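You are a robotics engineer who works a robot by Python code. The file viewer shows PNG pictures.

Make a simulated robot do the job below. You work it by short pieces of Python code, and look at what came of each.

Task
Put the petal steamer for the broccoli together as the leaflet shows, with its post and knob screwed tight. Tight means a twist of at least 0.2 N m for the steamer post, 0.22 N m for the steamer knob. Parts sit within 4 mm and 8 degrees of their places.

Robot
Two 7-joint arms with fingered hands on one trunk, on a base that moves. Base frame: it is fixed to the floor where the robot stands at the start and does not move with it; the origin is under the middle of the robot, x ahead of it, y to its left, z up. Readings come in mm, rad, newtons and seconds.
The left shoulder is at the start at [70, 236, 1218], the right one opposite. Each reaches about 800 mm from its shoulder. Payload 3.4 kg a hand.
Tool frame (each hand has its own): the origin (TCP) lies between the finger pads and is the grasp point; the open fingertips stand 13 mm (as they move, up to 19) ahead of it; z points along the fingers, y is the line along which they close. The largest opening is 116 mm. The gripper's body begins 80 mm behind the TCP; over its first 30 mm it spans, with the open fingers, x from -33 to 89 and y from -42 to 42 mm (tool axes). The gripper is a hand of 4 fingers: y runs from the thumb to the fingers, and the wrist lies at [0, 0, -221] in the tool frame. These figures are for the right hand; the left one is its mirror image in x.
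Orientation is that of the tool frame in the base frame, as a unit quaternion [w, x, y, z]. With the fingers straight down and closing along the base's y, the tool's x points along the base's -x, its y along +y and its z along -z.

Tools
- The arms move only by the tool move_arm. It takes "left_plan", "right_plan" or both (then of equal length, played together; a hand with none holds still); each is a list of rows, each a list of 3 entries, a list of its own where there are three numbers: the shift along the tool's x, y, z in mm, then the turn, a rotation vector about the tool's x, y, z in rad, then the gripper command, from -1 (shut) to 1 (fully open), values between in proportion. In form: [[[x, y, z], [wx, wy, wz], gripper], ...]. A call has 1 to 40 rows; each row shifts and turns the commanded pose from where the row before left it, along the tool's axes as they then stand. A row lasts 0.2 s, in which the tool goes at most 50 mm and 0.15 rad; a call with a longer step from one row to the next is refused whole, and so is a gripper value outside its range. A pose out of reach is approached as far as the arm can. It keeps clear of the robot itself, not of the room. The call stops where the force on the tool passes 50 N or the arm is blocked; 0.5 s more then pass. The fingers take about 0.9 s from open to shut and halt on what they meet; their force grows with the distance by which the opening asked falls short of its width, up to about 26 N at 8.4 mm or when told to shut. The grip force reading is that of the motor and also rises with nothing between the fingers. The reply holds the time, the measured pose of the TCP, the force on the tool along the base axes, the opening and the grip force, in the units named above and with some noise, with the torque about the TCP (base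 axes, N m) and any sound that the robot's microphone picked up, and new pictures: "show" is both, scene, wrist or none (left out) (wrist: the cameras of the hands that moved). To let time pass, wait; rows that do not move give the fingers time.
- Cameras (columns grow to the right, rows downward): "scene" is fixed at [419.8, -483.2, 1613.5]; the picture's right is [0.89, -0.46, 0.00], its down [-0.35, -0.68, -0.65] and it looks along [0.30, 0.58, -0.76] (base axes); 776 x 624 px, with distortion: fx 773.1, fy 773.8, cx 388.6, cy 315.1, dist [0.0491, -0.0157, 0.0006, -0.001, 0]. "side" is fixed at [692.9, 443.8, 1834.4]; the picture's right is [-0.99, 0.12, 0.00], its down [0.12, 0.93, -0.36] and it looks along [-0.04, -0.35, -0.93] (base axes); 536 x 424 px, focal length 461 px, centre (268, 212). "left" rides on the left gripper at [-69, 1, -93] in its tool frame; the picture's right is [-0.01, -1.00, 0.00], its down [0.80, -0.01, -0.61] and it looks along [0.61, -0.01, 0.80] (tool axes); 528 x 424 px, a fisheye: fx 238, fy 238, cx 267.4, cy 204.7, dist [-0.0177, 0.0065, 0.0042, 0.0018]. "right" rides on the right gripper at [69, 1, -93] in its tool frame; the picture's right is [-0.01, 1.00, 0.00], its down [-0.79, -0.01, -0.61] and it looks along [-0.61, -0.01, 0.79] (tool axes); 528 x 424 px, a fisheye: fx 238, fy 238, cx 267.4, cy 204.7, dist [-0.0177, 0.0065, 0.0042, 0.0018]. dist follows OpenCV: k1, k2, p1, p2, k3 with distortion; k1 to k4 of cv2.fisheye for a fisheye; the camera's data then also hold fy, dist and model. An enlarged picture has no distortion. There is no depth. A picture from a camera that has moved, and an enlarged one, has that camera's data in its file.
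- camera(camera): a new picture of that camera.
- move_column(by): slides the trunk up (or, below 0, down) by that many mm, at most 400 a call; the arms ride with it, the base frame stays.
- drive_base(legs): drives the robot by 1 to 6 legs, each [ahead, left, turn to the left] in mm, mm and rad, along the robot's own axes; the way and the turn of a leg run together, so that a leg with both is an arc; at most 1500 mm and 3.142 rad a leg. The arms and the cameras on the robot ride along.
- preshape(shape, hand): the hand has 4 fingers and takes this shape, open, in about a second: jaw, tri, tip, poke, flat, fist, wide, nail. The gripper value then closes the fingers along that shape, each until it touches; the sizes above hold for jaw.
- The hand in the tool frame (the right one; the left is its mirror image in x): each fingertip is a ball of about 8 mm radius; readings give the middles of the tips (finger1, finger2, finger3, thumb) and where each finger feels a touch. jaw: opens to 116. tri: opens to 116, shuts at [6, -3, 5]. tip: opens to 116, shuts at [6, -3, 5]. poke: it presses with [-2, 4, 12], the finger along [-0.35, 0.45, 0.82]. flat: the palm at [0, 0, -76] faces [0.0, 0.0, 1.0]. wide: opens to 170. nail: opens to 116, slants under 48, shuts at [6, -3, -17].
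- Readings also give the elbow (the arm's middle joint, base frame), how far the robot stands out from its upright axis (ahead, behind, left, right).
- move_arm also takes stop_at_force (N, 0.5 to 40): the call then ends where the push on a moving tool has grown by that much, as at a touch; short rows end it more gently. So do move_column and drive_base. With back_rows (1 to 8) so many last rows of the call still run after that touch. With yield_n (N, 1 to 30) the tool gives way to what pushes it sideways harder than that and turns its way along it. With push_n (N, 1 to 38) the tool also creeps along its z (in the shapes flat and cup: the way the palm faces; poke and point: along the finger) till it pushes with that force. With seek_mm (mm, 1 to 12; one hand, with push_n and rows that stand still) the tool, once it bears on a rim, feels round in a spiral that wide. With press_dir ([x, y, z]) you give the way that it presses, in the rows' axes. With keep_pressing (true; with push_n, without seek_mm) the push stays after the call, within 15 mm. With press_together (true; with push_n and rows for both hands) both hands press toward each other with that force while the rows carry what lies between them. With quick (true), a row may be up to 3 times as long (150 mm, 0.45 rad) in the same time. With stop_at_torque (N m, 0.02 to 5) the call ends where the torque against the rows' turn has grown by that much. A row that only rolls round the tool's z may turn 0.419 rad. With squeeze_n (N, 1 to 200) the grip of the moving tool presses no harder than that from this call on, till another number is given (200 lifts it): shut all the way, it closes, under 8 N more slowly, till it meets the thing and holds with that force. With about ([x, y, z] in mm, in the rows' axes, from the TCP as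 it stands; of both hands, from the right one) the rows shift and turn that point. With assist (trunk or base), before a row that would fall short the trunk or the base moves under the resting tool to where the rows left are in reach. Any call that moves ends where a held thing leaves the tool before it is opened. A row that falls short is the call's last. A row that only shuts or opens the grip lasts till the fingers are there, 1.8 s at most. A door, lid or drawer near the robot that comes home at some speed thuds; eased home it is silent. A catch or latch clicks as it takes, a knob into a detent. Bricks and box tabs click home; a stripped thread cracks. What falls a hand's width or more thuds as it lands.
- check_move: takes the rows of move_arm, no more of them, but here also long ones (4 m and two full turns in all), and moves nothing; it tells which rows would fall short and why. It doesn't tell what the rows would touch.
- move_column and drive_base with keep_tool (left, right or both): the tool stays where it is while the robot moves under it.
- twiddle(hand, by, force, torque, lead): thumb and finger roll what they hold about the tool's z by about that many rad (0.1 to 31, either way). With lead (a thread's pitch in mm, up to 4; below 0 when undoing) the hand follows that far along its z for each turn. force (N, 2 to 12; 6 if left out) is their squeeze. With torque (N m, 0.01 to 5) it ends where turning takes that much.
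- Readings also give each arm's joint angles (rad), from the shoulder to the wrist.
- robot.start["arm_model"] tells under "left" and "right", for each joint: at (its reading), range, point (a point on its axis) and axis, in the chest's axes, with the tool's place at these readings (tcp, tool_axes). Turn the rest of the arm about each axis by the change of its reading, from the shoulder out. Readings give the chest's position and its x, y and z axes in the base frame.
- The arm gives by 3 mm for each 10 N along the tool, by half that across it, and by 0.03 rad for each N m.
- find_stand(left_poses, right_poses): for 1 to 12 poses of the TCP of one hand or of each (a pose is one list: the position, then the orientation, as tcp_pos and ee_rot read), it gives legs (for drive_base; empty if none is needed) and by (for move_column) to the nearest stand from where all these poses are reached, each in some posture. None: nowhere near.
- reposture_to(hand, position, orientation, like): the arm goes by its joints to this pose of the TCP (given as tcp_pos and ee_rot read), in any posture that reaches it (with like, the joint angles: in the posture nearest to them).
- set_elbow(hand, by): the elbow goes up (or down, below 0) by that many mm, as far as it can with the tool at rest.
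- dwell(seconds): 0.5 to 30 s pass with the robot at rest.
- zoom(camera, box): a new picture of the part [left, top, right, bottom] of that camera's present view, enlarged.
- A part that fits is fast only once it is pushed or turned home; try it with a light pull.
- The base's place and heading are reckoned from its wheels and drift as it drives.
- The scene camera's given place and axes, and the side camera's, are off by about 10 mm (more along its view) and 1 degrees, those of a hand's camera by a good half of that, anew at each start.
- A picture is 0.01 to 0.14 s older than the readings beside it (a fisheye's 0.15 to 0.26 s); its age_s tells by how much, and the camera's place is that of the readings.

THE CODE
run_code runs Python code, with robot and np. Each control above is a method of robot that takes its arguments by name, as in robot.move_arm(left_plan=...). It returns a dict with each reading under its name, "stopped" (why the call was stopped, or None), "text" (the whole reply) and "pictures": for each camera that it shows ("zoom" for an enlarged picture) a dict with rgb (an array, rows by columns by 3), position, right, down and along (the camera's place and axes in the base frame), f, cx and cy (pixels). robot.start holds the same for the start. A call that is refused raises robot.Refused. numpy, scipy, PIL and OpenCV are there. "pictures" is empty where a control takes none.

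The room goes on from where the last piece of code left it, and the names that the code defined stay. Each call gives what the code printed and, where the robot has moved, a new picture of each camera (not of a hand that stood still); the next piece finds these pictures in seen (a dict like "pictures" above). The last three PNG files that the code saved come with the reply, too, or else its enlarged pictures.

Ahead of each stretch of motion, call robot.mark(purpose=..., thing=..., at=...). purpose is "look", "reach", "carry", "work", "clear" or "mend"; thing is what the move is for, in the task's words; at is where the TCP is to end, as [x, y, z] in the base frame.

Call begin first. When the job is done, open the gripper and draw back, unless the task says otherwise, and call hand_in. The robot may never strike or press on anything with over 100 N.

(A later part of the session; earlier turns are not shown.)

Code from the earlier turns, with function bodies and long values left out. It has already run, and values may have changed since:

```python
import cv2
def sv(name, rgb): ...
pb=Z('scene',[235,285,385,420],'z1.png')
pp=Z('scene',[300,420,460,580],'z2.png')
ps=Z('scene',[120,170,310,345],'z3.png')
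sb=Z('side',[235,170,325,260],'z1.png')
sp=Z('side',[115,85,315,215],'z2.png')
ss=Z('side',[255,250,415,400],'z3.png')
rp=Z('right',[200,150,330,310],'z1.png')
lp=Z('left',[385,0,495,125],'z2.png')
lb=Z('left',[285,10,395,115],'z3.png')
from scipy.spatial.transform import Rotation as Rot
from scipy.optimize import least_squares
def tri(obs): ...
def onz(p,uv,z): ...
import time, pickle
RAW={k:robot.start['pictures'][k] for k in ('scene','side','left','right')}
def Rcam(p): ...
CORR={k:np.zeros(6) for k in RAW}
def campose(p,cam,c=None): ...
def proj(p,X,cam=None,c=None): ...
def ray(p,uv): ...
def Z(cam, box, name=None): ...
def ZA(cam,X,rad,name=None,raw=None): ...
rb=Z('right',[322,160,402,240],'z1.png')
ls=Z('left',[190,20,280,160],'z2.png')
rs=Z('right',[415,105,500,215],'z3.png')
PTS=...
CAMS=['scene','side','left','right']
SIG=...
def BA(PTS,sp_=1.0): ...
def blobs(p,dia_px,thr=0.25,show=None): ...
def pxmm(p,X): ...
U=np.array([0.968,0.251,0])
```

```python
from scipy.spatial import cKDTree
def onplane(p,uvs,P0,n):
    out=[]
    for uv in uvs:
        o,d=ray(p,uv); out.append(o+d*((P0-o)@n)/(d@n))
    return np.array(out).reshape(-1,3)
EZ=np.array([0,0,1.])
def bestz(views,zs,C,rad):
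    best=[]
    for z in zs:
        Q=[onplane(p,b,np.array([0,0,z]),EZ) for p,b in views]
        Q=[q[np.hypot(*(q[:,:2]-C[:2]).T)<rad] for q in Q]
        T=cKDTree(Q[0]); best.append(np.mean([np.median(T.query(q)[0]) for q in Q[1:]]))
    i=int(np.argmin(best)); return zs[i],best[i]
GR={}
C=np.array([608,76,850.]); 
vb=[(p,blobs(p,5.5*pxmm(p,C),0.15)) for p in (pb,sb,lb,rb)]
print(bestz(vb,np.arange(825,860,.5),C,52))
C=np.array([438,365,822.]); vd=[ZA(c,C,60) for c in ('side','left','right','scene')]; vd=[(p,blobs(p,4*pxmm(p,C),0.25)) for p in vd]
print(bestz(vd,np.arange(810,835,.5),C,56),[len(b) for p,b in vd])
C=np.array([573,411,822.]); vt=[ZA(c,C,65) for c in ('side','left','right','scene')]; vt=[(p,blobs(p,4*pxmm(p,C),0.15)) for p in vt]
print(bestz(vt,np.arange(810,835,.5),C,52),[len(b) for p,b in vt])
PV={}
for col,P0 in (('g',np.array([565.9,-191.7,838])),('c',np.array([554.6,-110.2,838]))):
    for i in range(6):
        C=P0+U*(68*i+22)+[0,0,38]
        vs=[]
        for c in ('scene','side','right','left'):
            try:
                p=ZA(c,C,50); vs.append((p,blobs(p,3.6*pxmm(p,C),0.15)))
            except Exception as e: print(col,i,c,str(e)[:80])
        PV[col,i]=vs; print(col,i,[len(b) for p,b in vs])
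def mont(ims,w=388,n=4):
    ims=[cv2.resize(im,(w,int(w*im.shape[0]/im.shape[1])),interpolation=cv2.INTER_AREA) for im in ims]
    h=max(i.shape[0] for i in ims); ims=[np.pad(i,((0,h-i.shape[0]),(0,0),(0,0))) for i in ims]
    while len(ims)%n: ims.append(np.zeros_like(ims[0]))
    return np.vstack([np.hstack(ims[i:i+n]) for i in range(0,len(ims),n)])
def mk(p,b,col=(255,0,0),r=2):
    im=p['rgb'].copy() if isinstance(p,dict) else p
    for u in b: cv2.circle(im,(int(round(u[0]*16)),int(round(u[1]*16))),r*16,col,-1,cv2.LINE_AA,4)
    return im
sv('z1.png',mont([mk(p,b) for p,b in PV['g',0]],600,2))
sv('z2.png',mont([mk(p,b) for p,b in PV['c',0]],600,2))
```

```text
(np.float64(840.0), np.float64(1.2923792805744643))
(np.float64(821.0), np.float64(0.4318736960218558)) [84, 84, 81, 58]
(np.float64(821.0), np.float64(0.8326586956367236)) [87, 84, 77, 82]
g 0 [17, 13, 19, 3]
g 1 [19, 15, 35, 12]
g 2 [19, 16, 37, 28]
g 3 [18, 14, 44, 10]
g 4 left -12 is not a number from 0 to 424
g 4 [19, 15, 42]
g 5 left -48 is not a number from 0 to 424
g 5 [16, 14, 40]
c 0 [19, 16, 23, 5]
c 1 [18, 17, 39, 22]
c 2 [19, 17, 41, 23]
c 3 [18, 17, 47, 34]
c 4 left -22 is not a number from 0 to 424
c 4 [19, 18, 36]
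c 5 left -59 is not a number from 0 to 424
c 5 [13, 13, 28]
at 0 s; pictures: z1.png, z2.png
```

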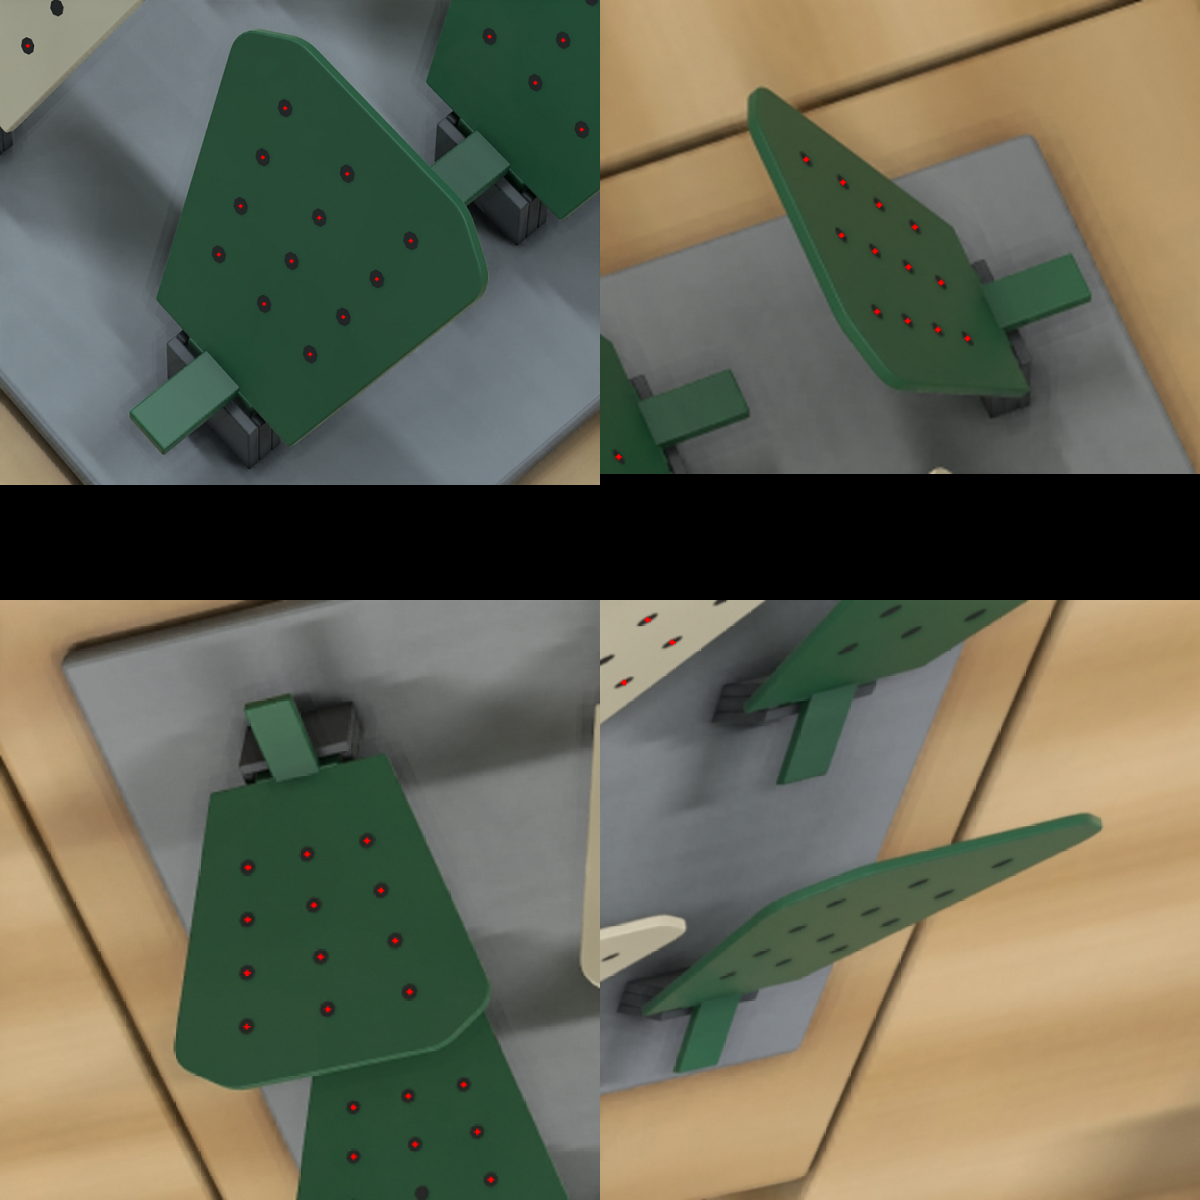

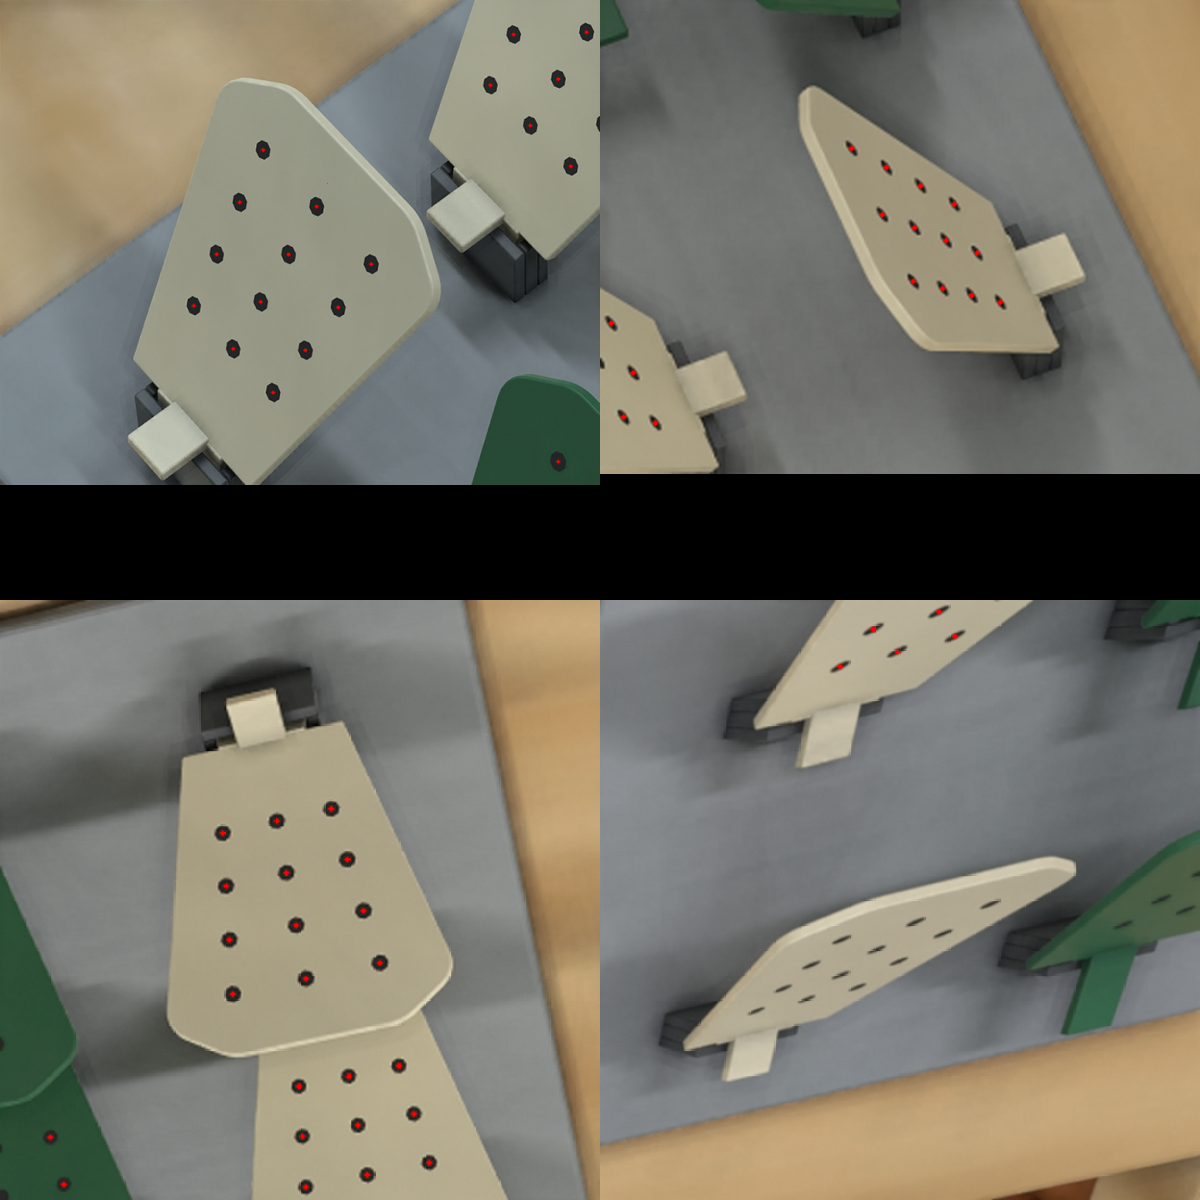

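```python
def snap(b,uv): return b[np.argmin(np.linalg.norm(b-uv,axis=1))]
hs={'g':([(285,108),(347,173),(411,241),(262,157),(319,217),(377,279),(240,206),(292,261),(343,316),(219,254),(264,304),(310,354)],
 [(409,992),(327,1009),(247,1026),(395,940),(320,957),(247,972),(381,890),(313,905),(247,919),(367,841),(307,854),(248,867)]),
 'c':([(263,150),(316,206),(371,264),(240,202),(288,254),(338,307),(216,254),(260,301),(305,350),(194,305),(233,349),(273,392)],
 [(380,962),(306,978),(233,994),(363,910),(296,925),(229,940),(347,859),(286,873),(226,886),(331,808),(277,821),(223,833)])}
H0={}
for col in 'gc':
    (p0,b0),_,(p2,b2),_=PV[col,0]
    X=[tri([(p0,snap(b0,np.array(a)*776/600)),(p2,snap(b2,(np.array(b)-[0,600])*528/600))]) for a,b in zip(*hs[col])]
    H0[col]=np.array([x[0] for x in X]); print(col,H0[col],[x[1][0] for x in X])
def match(views,Xs,tolmm=2.0):
    obs=[[] for _ in Xs]
    for p,b in views:
        if len(b)==0: continue
        uv=proj(p,Xs); s=pxmm(p,Xs.mean(0))
        # common shift first
        d,j=cKDTree(b).query(uv); ok=d<4*s
        if ok.sum()<3: continue
        sh=np.median(b[j[ok]]-uv[ok],axis=0)
        d,j=cKDTree(b).query(uv+sh)
        for i in np.nonzero(d<tolmm*s*0.6)[0]: obs[i].append((p,b[j[i]]))
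    return obs
ALL={}
for col in 'gc':
    X=H0[col].copy(); step=U*68
    for i in range(6):
        if i: X=X+step
        o=match(PV[col,i],X)
        good=[k for k in range(12) if len(o[k])>=2]
        Xn=np.array([tri(o[k])[0] for k in good]); d=(Xn-X[good]).mean(0); X=X+d
        print(col,i,[len(a) for a in o],d,np.mean([max(tri(o[k])[1]) for k in good]))
        for k in good: ALL[col,i,k]=o[k]
for nm,vs,z,C,rad in (('b',vb,840,[608,76],52),('d',vd,821,[438,365],56),('t',vt,821,[573,411],52)):
    Q=onplane(*vs[0],np.array([0,0,z]),EZ); Q=Q[np.hypot(*(Q[:,:2]-C).T)<rad]
    o=match(vs,Q); print(nm,np.bincount([len(a) for a in o]))
    for k,a in enumerate(o):
        if len(a)>=3: ALL[nm,0,k]=a
print(len(ALL))
```

```text
g [[ 595.703 -165.826  887.035]
 [ 599.877 -182.317  887.058]
 [ 604.065 -198.805  887.057]
 [ 589.686 -168.866  878.321]
 [ 593.519 -183.975  878.332]
 [ 597.352 -199.077  878.372]
 [ 583.676 -171.92   869.66 ]
 [ 587.16  -185.633  869.643]
 [ 590.648 -199.345  869.617]
 [ 577.675 -174.942  860.932]
 [ 580.799 -187.265  860.941]
 [ 583.931 -199.604  860.95 ]] [2.7, 2.8, 2.9, 2.7, 2.7, 2.8, 2.6, 2.7, 2.8, 2.6, 2.7, 2.7]
c [[ 576.657  -91.202  887.189]
 [ 580.232 -105.265  887.177]
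 [ 583.804 -119.33   887.171]
 [ 570.619  -93.993  878.46 ]
 [ 573.899 -106.904  878.436]
 [ 577.177 -119.822  878.455]
 [ 564.581  -96.786  869.725]
 [ 567.567 -108.545  869.711]
 [ 570.549 -120.315  869.72 ]
 [ 558.538  -99.581  861.004]
 [ 561.234 -110.189  860.995]
 [ 563.917 -120.811  861.003]] [2.2, 2.3, 2.4, 2.2, 2.3, 2.3, 2.2, 2.2, 2.3, 2.2, 2.2, 2.3]
g 0 [3, 3, 3, 3, 3, 3, 3, 3, 3, 3, 3, 3] [ 0.03   0.528 -1.004] 2.9
g 1 [3, 3, 3, 3, 3, 3, 3, 3, 3, 3, 3, 3] [-0.156 -0.516 -0.236] 2.7583333333333333
g 2 [3, 4, 4, 3, 4, 3, 4, 3, 3, 3, 4, 3] [-0.09  -0.548 -0.325] 2.6083333333333334
g 3 [3, 3, 3, 3, 3, 3, 3, 3, 3, 2, 2, 2] [-0.008 -0.876 -1.028] 1.925
g 4 [3, 3, 3, 3, 3, 3, 3, 3, 3, 2, 2, 2] [ 0.115 -0.557 -0.259] 1.9000000000000004
g 5 [3, 3, 3, 3, 3, 3, 3, 3, 3, 2, 2, 2] [ 0.025 -0.564 -0.187] 1.9916666666666671
c 0 [3, 3, 3, 3, 3, 3, 3, 3, 3, 3, 3, 3] [ 0.37   0.806 -1.62 ] 2.4499999999999997
c 1 [4, 4, 4, 4, 4, 4, 4, 4, 4, 4, 4, 4] [-0.206 -0.47  -0.353] 2.3833333333333333
c 2 [4, 4, 4, 4, 3, 4, 4, 4, 4, 3, 4, 3] [-0.04  -0.553 -0.21 ] 2.141666666666667
c 3 [4, 4, 4, 4, 4, 4, 4, 4, 4, 3, 3, 3] [-0.025 -0.803 -0.68 ] 1.625
c 4 [3, 3, 3, 3, 3, 3, 3, 3, 3, 2, 2, 2] [ 0.028 -0.535 -0.287] 1.5666666666666667
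c 5 [3, 3, 3, 3, 3, 3, 3, 3, 3, 2, 2, 2] [ 0.104 -0.579 -0.238] 1.6749999999999998
b [ 0  0  2 17 32]
d [ 0  0  2 27 55]
t [ 0  0  1  8 75]
358
at 0 s; pictures: none, as the robot has not moved
```

```python
def level_group(k):
    if k[0] in 'gc' : return (k[0],k[2]//3)
    if k[0] in ('b','d','t'): return (k[0],0)
    return None
def BA2(ALL,verbose=True,lev=level_group,extra=None):
    keys=list(ALL); vk={}; VR=[];Vt=[];Vc=[];Vi=[]
    pi=[];vi=[];dn=[];w=[]
    for i,k in enumerate(keys):
        for p,uv in ALL[k]:
            key=(p['cam'],)+tuple(np.round(p['position'],2))
            if key not in vk:
                vk[key]=len(VR); VR.append(Rcam(p)); Vt.append(np.array(p['position'],float)); Vc.append(CAMS.index(p['cam']))
            d=np.array([(uv[0]-p['cx'])/p['f'],(uv[1]-p['cy'])/p['f'],1.]); nn=np.linalg.norm(d)
            pi.append(i);vi.append(vk[key]);dn.append(d/nn); w.append({'scene':9000,'side':5000,'left':2500,'right':3000}[p['cam']])
    pi=np.array(pi);vi=np.array(vi);dn=np.array(dn);w=np.array(w,float);VR=np.array(VR);Vt=np.array(Vt);Vc=np.array(Vc)
    hand=np.nonzero(Vc>=2)[0]; nh=len(hand)
    g=[lev(k) for k in keys]; gs=[np.array([i for i,a in enumerate(g) if a==G]) for G in set(g) if G is not None]
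    st={'rng':np.full(len(pi),700.),'rob':np.ones(len(pi))}
    def solve(v):
        c=v[:24].reshape(4,6)[Vc].copy(); c[hand]+=v[24:].reshape(-1,6)
        R=VR@Rot.from_rotvec(c[:,:3]).as_matrix(); t=Vt+np.einsum('nij,nj->ni',VR,c[:,3:])
        d=np.einsum('nij,nj->ni',R[vi],dn); o=t[vi]
        M=(np.eye(3)-d[:,:,None]*d[:,None,:]); W=((w*st['rob']/st['rng'])**2)[:,None,None]
        A=np.zeros((len(keys),3,3)); b=np.zeros((len(keys),3)); np.add.at(A,pi,M*W); np.add.at(b,pi,np.einsum('nij,nj->ni',M*W,o))
        X=np.linalg.solve(A,b[...,None])[...,0]
        e=X[pi]-o; rng=np.linalg.norm(e,axis=1); return X,np.einsum('nij,nj->ni',M,e),rng
    def res(v):
        X,e,rng=solve(v)
        r=[(e*(w*st['rob']/rng)[:,None]).ravel()*0.5,(v[:24]/np.concatenate([SIG[c] for c in CAMS])),(v[24:].reshape(-1,6)/np.array([.0008]*3+[.35]*3)).ravel()]
        for G in gs: r.append((X[G,2]-X[G,2].mean())/0.4)
        if extra: r.append(extra(dict(zip(keys,X))))
        return np.concatenate(r)
    v=np.r_[np.concatenate([CORR[c] for c in CAMS]),np.zeros(6*nh)]
    for it in range(4):
        s=least_squares(res,v,x_scale=np.tile([.001]*3+[1]*3,4+nh),method='lm'); v=s.x
        X,e,rng=solve(v); st['rng']=rng; z=np.linalg.norm(e,axis=1)*w/rng; st['rob']=1/np.sqrt(1+(z/2)**2)
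    cov=np.linalg.inv(s.jac.T@s.jac); sd=np.sqrt(np.diag(cov))
    for i,c in enumerate(CAMS):
        CORR[c]=v[6*i:6*i+6]
        if verbose:
            m=Vc[vi]==i
            print(c,np.round(CORR[c][:3]*1000,1),CORR[c][3:],'sd',np.round(sd[6*i:6*i+3]*1000,1),np.round(sd[6*i+3:6*i+6],1),'med err mm',np.median(np.linalg.norm(e[m],axis=1)) if m.any() else None)
    if verbose: print(np.round(v[24:].reshape(-1,6)*[1000,1000,1000,1,1,1],2))
    return dict(zip(keys,X))
t0=time.time(); XW=BA2(ALL); print(time.time()-t0)
for col in 'gc':
    for i in range(6):
        P=np.array([XW[col,i,k] for k in range(12)]); c=P.mean(0); n=np.linalg.svd(P-c)[2][2]; n*=np.sign(n[2])
        e=(P[0::3]-P[2::3]).mean(0)
        print(col,i,c,'tilt',np.degrees(np.arcsin(n[2])).round(2),'az',np.degrees(np.arctan2(-n[1],-n[0])).round(2),'edge az',np.degrees(np.arctan2(e[1],e[0])-np.pi/2).round(2),e)
for n in PTS: print(n,*tri(PTS[n]))
for nm in 'bdt': print(nm,np.mean([x[2] for k,x in XW.items() if k[0]==nm]))
```

```text
scene [-6.8 -0.3 -8.1] [10.388  0.722 -1.989] sd [0.8 2.3 2.7] [3.4 3.1 6. ] med err mm 0.014233655304293399
side [-4.4  9.7  5.7] [ 2.555 -2.191 -4.403] sd [1.2 1.5 3.3] [3.4 3.3 6.8] med err mm 0.057381399632548416
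left [ 0.4 -4.3 -7.7] [ 2.319 -0.368  2.895] sd [1.2 2.4 2.9] [2.9 3.  3.1] med err mm 0.04441897634992521
right [-6.   2.1  7.1] [ 4.536 -0.916 -3.043] sd [0.9 2.4 2.9] [2.9 3.1 3.2] med err mm 0.03607118759032032
[[-0.11  0.04  0.13  0.03 -0.01 -0.01]
 [ 0.01 -0.08 -0.14  0.02 -0.    0.01]]
0.4529898166656494
g 0 [ 592.62  -182.021  872.492] tilt 36.88 az 14.12 edge az 14.14 [-7.28  28.904 -0.006]
g 1 [ 658.326 -165.496  872.54 ] tilt 36.86 az 14.01 edge az 14.08 [-7.253 28.908 -0.054]
g 2 [ 724.093 -148.977  872.543] tilt 36.81 az 14.04 edge az 14.1 [-7.259 28.903 -0.039]
g 3 [ 789.862 -132.482  872.463] tilt 36.85 az 14.07 edge az 14.08 [-7.254 28.92  -0.008]
g 4 [ 855.648 -115.924  872.474] tilt 36.81 az 14.03 edge az 14.08 [-7.249 28.911 -0.032]
g 5 [921.386 -99.387 872.532] tilt 36.93 az 14.0 edge az 14.08 [-7.249 28.906 -0.055]
c 0 [ 573.155 -104.633  872.497] tilt 36.82 az 14.02 edge az 14.09 [-6.224 24.803 -0.041]
c 1 [638.931 -88.157 872.496] tilt 36.83 az 14.09 edge az 14.11 [-6.238 24.81  -0.017]
c 2 [704.687 -71.599 872.463] tilt 36.82 az 14.04 edge az 14.09 [-6.226 24.812 -0.026]
c 3 [770.441 -55.073 872.49 ] tilt 36.8 az 14.02 edge az 14.08 [-6.223 24.812 -0.036]
c 4 [836.179 -38.541 872.51 ] tilt 36.86 az 14.04 edge az 14.09 [-6.223 24.803 -0.026]
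c 5 [901.985 -22.032 872.485] tilt 36.89 az 14.06 edge az 14.1 [-6.234 24.813 -0.024]
stud [609.914  78.104 893.164] [0.1, 0.2, 0.2]
rackc [517.199 -73.699 824.374] [0.4, 0.9, 0.6, 1.1]
post [634.39  284.67  956.009] [0.2, 0.2, 0.4]
sleeve [521.866 253.838 869.171] [0.2, 0.4, 0.2, 0.1]
brass [486.458 247.564 842.874] [0.2, 0.4, 0.5, 0.2]
black [445.607 237.759 842.584] [0.4, 0.4, 0.1]
tray [574.147 412.661 834.667] [0.2, 0.2, 0.3, 0.2]
disc [439.404 366.311 834.908] [0.2, 0.1, 0.0, 0.2]
knob [567.724 264.943 857.654] [0.2, 0.5, 0.6]
gh1 [ 597.875 -161.908  877.971] [2.8, 2.8]
gh2 [ 606.039 -194.807  874.445] [3.9, 3.9]
rackc2 [ 558.939 -237.049  821.316] [1.1, 1.1]
b 842.8581694172864
d 823.8385351399008
t 823.8652452859417
at 0 s; pictures: none, as the robot has not moved
```

```python
Hb=np.array([x for k,x in XW.items() if k[0]=='b'])
def fitrings(H,c0):
    c=np.array(c0,float)
    for _ in range(5):
        r=np.hypot(*(H[:,:2]-c).T); o=np.argsort(r); lab=np.zeros(len(r),int); lab[o]=np.r_[0,np.cumsum(np.diff(r[o])>3)]
        f=lambda v: np.concatenate([(lambda q:q-q.mean())(np.hypot(*(H[lab==l,:2]-v).T)) for l in range(lab.max()+1)])
        c=least_squares(f,c,loss='soft_l1',f_scale=.1).x
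    r=np.hypot(*(H[:,:2]-c).T)
    return c,[(np.median(r[lab==l]).round(2),(lab==l).sum()) for l in range(lab.max()+1)],lab
CB,rr,lab=fitrings(Hb,[610,78]); print(CB,rr)
for l in range(lab.max()+1): print(np.sort(np.degrees(np.arctan2(*(Hb[lab==l,:2]-CB).T[::-1]))%360).round(1))
print(fitrings(np.array([x for k,x in XW.items() if k[0]=='d']),[439.4,366.3])[:2])
print(fitrings(np.array([x for k,x in XW.items() if k[0]=='t']),[574,412.7])[:2])
def ortho(p,O,ex,ey,w,h,s=8):
    # picture of the plane through O; ex to the right, ey up; w,h in mm
    xs=(np.arange(int(w*s))-w*s/2)/s; ys=-(np.arange(int(h*s))-h*s/2)/s
    X=np.array(O)+xs[None,:,None]*np.array(ex)+ys[:,None,None]*np.array(ey)
    uv=proj(p,X.reshape(-1,3)).reshape(len(ys),len(xs),2).astype(np.float32)
    return cv2.remap(p['rgb'],uv[...,0],uv[...,1],cv2.INTER_CUBIC)
def grid(im,s,step=5,col=(255,0,255)):
    im=im.copy(); H,W=im.shape[:2]
    for i in range(-60,61):
        for j in range(-60,61):
            x=int(round(W/2+i*step*s)); y=int(round(H/2+j*step*s))
            if 0<=x<W and 0<=y<H: cv2.circle(im,(x,y),3 if (i==0 and j==0) else (2 if i%2==0 and j%2==0 else 1),col,-1)
    return im
print('slot corners',tri([(pb,(360,467)),(sb,(377,128))]),tri([(pb,(320,93)),(sb,(263,311))]),tri([(pb,(320,93)),(sb,(213,303))]))
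ims=[grid(ortho(p,[*CB,857],[1,0,0],[0,1,0],160,160,5),5,10) for p in (pb,sb,lb,rb)]
sv('z1.png',mont(ims,800,2))
```

```text
[610.114  78.211] [(np.float64(23.9), np.int64(7)), (np.float64(35.88), np.int64(18)), (np.float64(47.86), np.int64(24))]
[ 12.  132.  162.1 192.  222.  311.9 342. ]
[  1.9  22.   42.   62.1  82.  102.  122.  142.  162.  182.  202.  222.  242.  262.1 282.  302.  321.9 342. ]
[ 12.   27.   42.   57.   72.   87.  102.  117.  132.  147.  162.1 177.1 192.  207.  222.  237.  252.  267.  282.  297.  312.  326.9 342.  357. ]
(array([439.333, 366.304]), [(np.float64(20.93), np.int64(10)), (np.float64(30.41), np.int64(18)), (np.float64(39.89), np.int64(24)), (np.float64(49.35), np.int64(30))])
(array([574.095, 412.96 ]), [(np.float64(20.94), np.int64(11)), (np.float64(30.4), np.int64(18)), (np.float64(39.87), np.int64(24)), (np.float64(49.34), np.int64(30))])
slot corners (array([565.594,  41.186, 843.706]), [19.3, 19.3]) (array([618.3  , 140.517, 865.414]), [0.0, 0.0]) (array([629.644, 136.987, 866.405]), [11.9, 11.9])
at 0 s; pictures: z1.png
```

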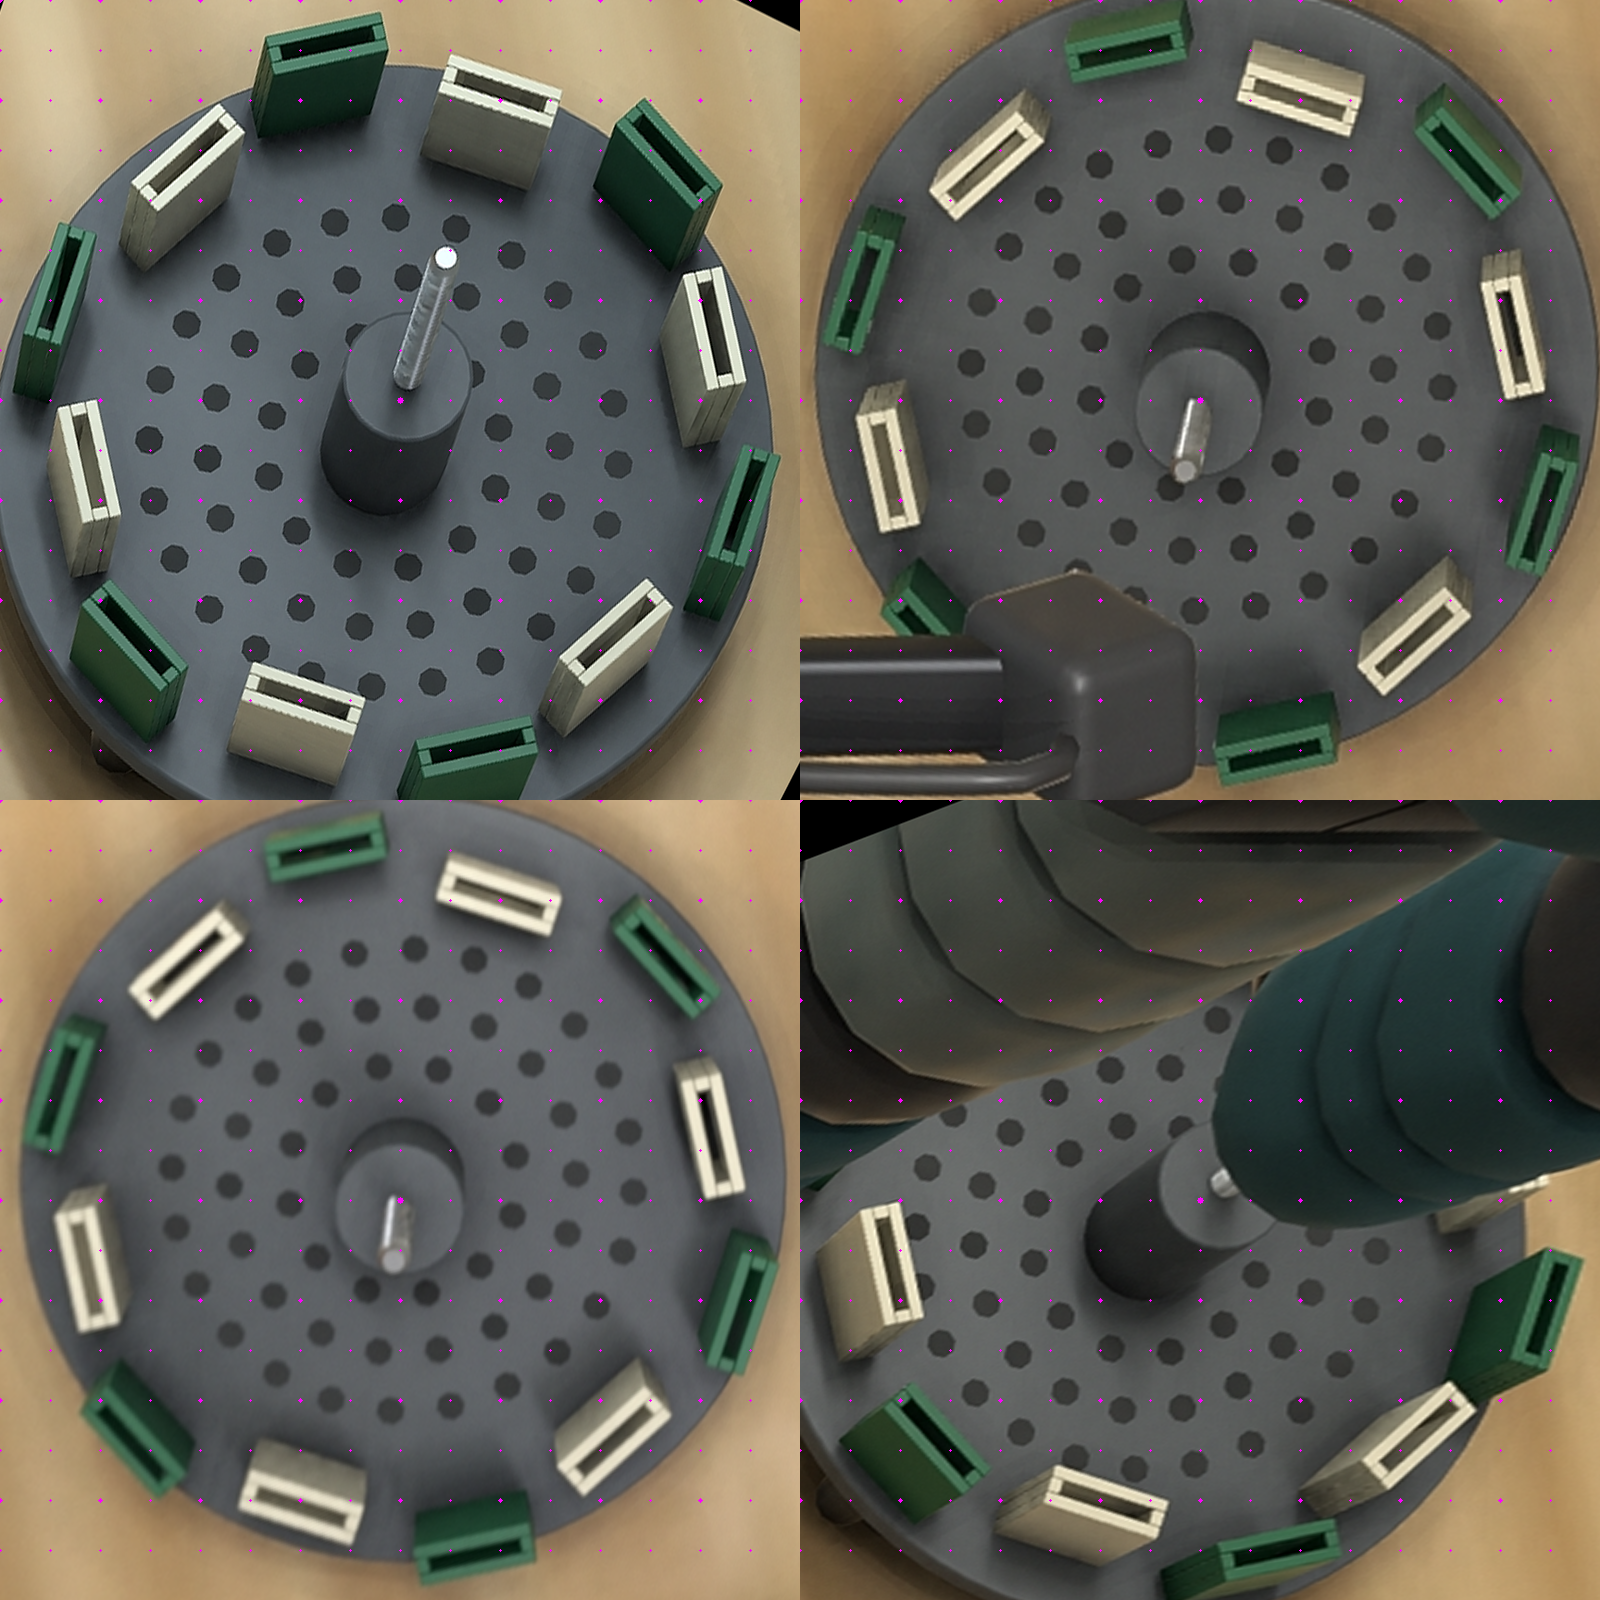

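```python
def extra(X):
    r=[]
    for col in 'gc':
        a=np.mean([X[col,0,k] for k in range(12)],0); b=np.mean([X[col,5,k] for k in range(12)],0)
        r.append((np.linalg.norm(a-b)-340)/0.1)
    return np.array(r)
XW=BA2(ALL,extra=extra)
def summary():
    global CB,ZB,AZ0,PC,Hb
    Hb=np.array([x for k,x in XW.items() if k[0]=='b']); CB,rr,lab=fitrings(Hb,[610,78]); ZB=Hb[:,2].mean()
    a=np.degrees(np.arctan2(*(Hb[lab==2,:2]-CB).T[::-1])); AZ0=np.mean((a-12+7.5)%15-7.5)+12
    print('base',CB,ZB,rr,AZ0)
    PC={}
    for col in 'gc':
        for i in range(6):
            P=np.array([XW[col,i,k] for k in range(12)]); PC[col,i]=P
        print(col,PC[col,0].mean(0),PC[col,5].mean(0), np.degrees(np.arctan2(*(PC[col,5].mean(0)-PC[col,0].mean(0))[1::-1])))
    for n in PTS: print(n,*tri(PTS[n]))
summary()
def er(a): a=np.radians(a); return np.array([np.cos(a),np.sin(a),0])
ims=[]
for az,R_ in ((72,63),(102,70),(252,63),(222,70)):
    O=np.r_[CB,ZB+18]+er(az)*R_
    for c in ('scene','side','left'):
        p=ZA(c,O,16); ims.append(grid(ortho(p,O,-er(az+90),er(az),30,16,16),16,2))
sv('z1.png',mont(ims,480,3))
```

```text
scene [-6.8 -0.3 -8. ] [10.849  1.112 -3.757] sd [0.8 2.3 2.7] [3.1 2.9 3. ] med err mm 0.014138497940759871
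side [-4.4  9.7  5.7] [ 2.172 -1.659 -6.464] sd [1.2 1.5 3.3] [3.2 2.8 3.1] med err mm 0.05740460609146175
left [ 0.4 -4.4 -7.7] [ 1.843 -0.607  2.647] sd [1.2 2.4 2.9] [2.6 2.9 3. ] med err mm 0.04437436701156217
right [-6.   2.1  7.1] [ 4.092 -1.36  -3.351] sd [0.9 2.3 2.9] [2.6 2.8 3.1] med err mm 0.036308848167498145
[[-0.11  0.04  0.13  0.03 -0.01 -0.01]
 [ 0.01 -0.08 -0.14  0.01 -0.    0.01]]
base [610.412  78.346] 841.7116711407875 [(np.float64(23.97), np.int64(7)), (np.float64(35.98), np.int64(18)), (np.float64(48.0), np.int64(24))] 11.998209071425935
g [ 592.858 -182.636  871.43 ] [922.579 -99.778 871.471] 14.106282700348274
c [ 573.339 -105.024  871.435] [903.124 -22.198 871.423] 14.098414599523629
stud [610.21   78.237 892.166] [0.1, 0.2, 0.2]
rackc [517.223 -73.998 823.177] [0.4, 0.9, 0.6, 1.1]
post [634.765 285.397 955.192] [0.2, 0.2, 0.4]
sleeve [521.916 254.481 868.106] [0.2, 0.4, 0.2, 0.1]
brass [486.406 248.191 841.732] [0.2, 0.4, 0.5, 0.2]
black [445.437 238.36  841.444] [0.4, 0.4, 0.1]
tray [574.353 413.761 833.5  ] [0.2, 0.2, 0.3, 0.2]
disc [439.22  367.282 833.743] [0.2, 0.1, 0.0, 0.2]
knob [567.906 265.617 856.552] [0.2, 0.5, 0.6]
gh1 [ 598.13  -162.464  876.926] [2.8, 2.8]
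gh2 [ 606.316 -195.458  873.39 ] [3.9, 3.9]
rackc2 [ 559.08  -237.82   820.107] [1.1, 1.1]
at 0 s; pictures: z1.png
```

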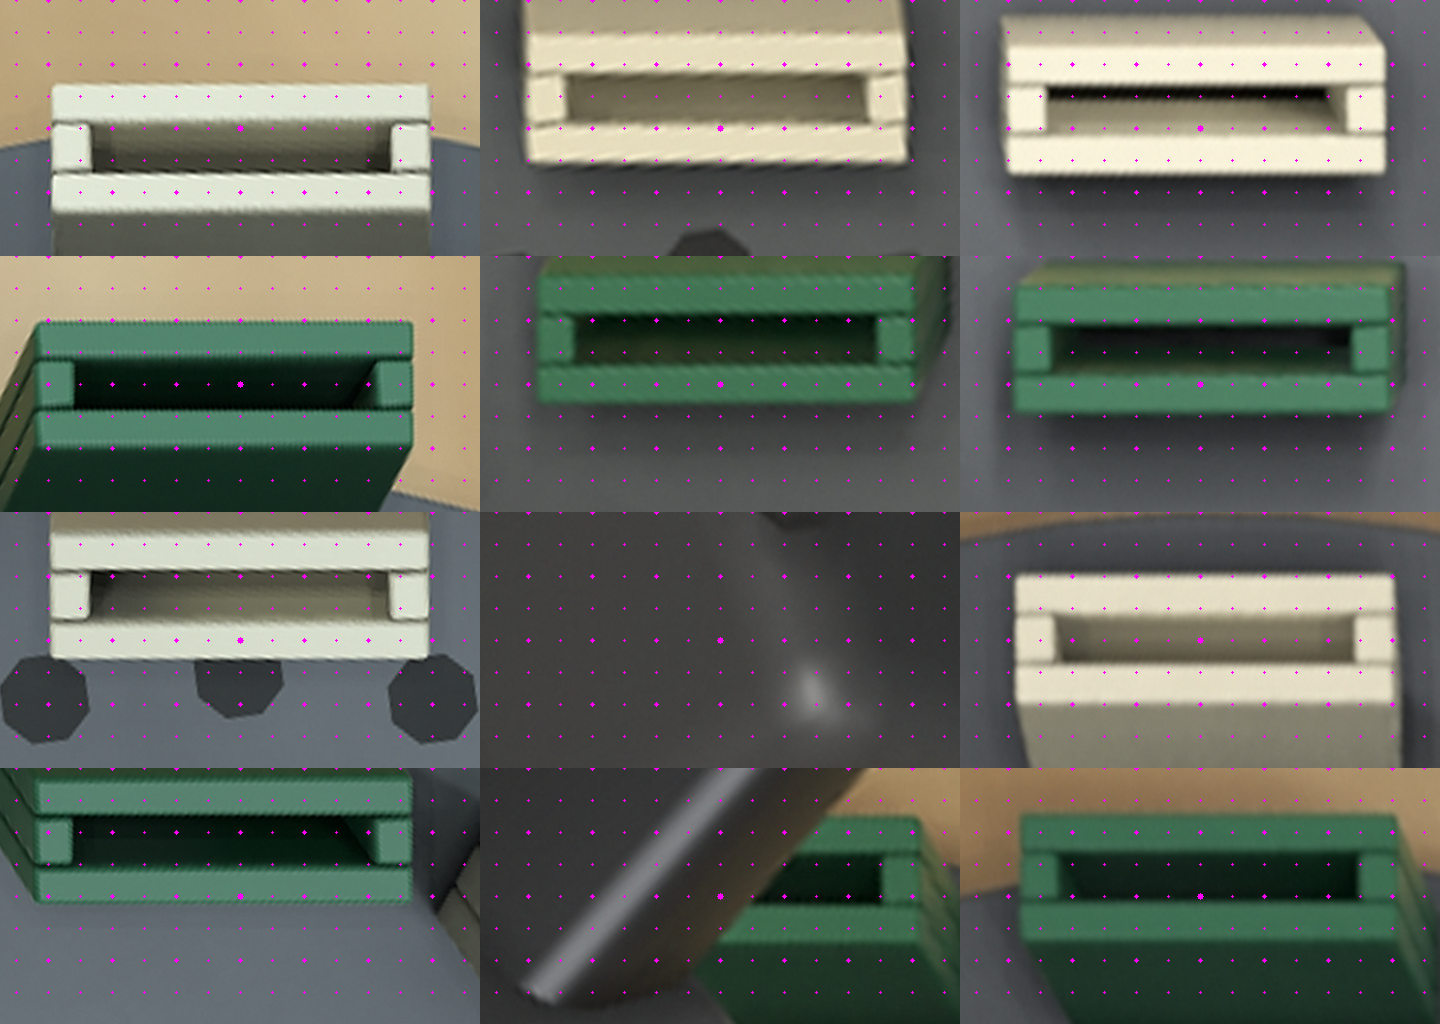

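```python
AZR=14.1; U=er(AZR); V=er(AZR+90)
ims=[]
for col in 'gc':
    P=PC[col,0]; c=P.mean(0); th=np.radians(36.85); up=U*np.sin(th)+EZ*np.cos(th)
    for cam in ('scene','right'):
        p=ZA(cam,c,52); ims.append(grid(ortho(p,c,-V,up,80,90,8),8,5))
sv('z1.png',mont(ims,640,2))
ims=[];TZ={}
for col in 'gc':
    O=PC[col,0].mean(0)-U*28-[0,0,36]
    for cam in ('scene','side','right','left'):
        p=ZA(cam,O,21); TZ[col,cam]=p; ims.append(p['rgb'])
sv('z2.png',mont(ims[:4],776,2)); sv('z3.png',mont(ims[4:],776,2))
print([i.shape for i in ims])
```

```text
[(628, 776, 3), (424, 536, 3), (528, 528, 3), (528, 528, 3), (628, 776, 3), (424, 536, 3), (528, 528, 3), (528, 528, 3)]
at 0 s; pictures: z1.png, z2.png, z3.png
```

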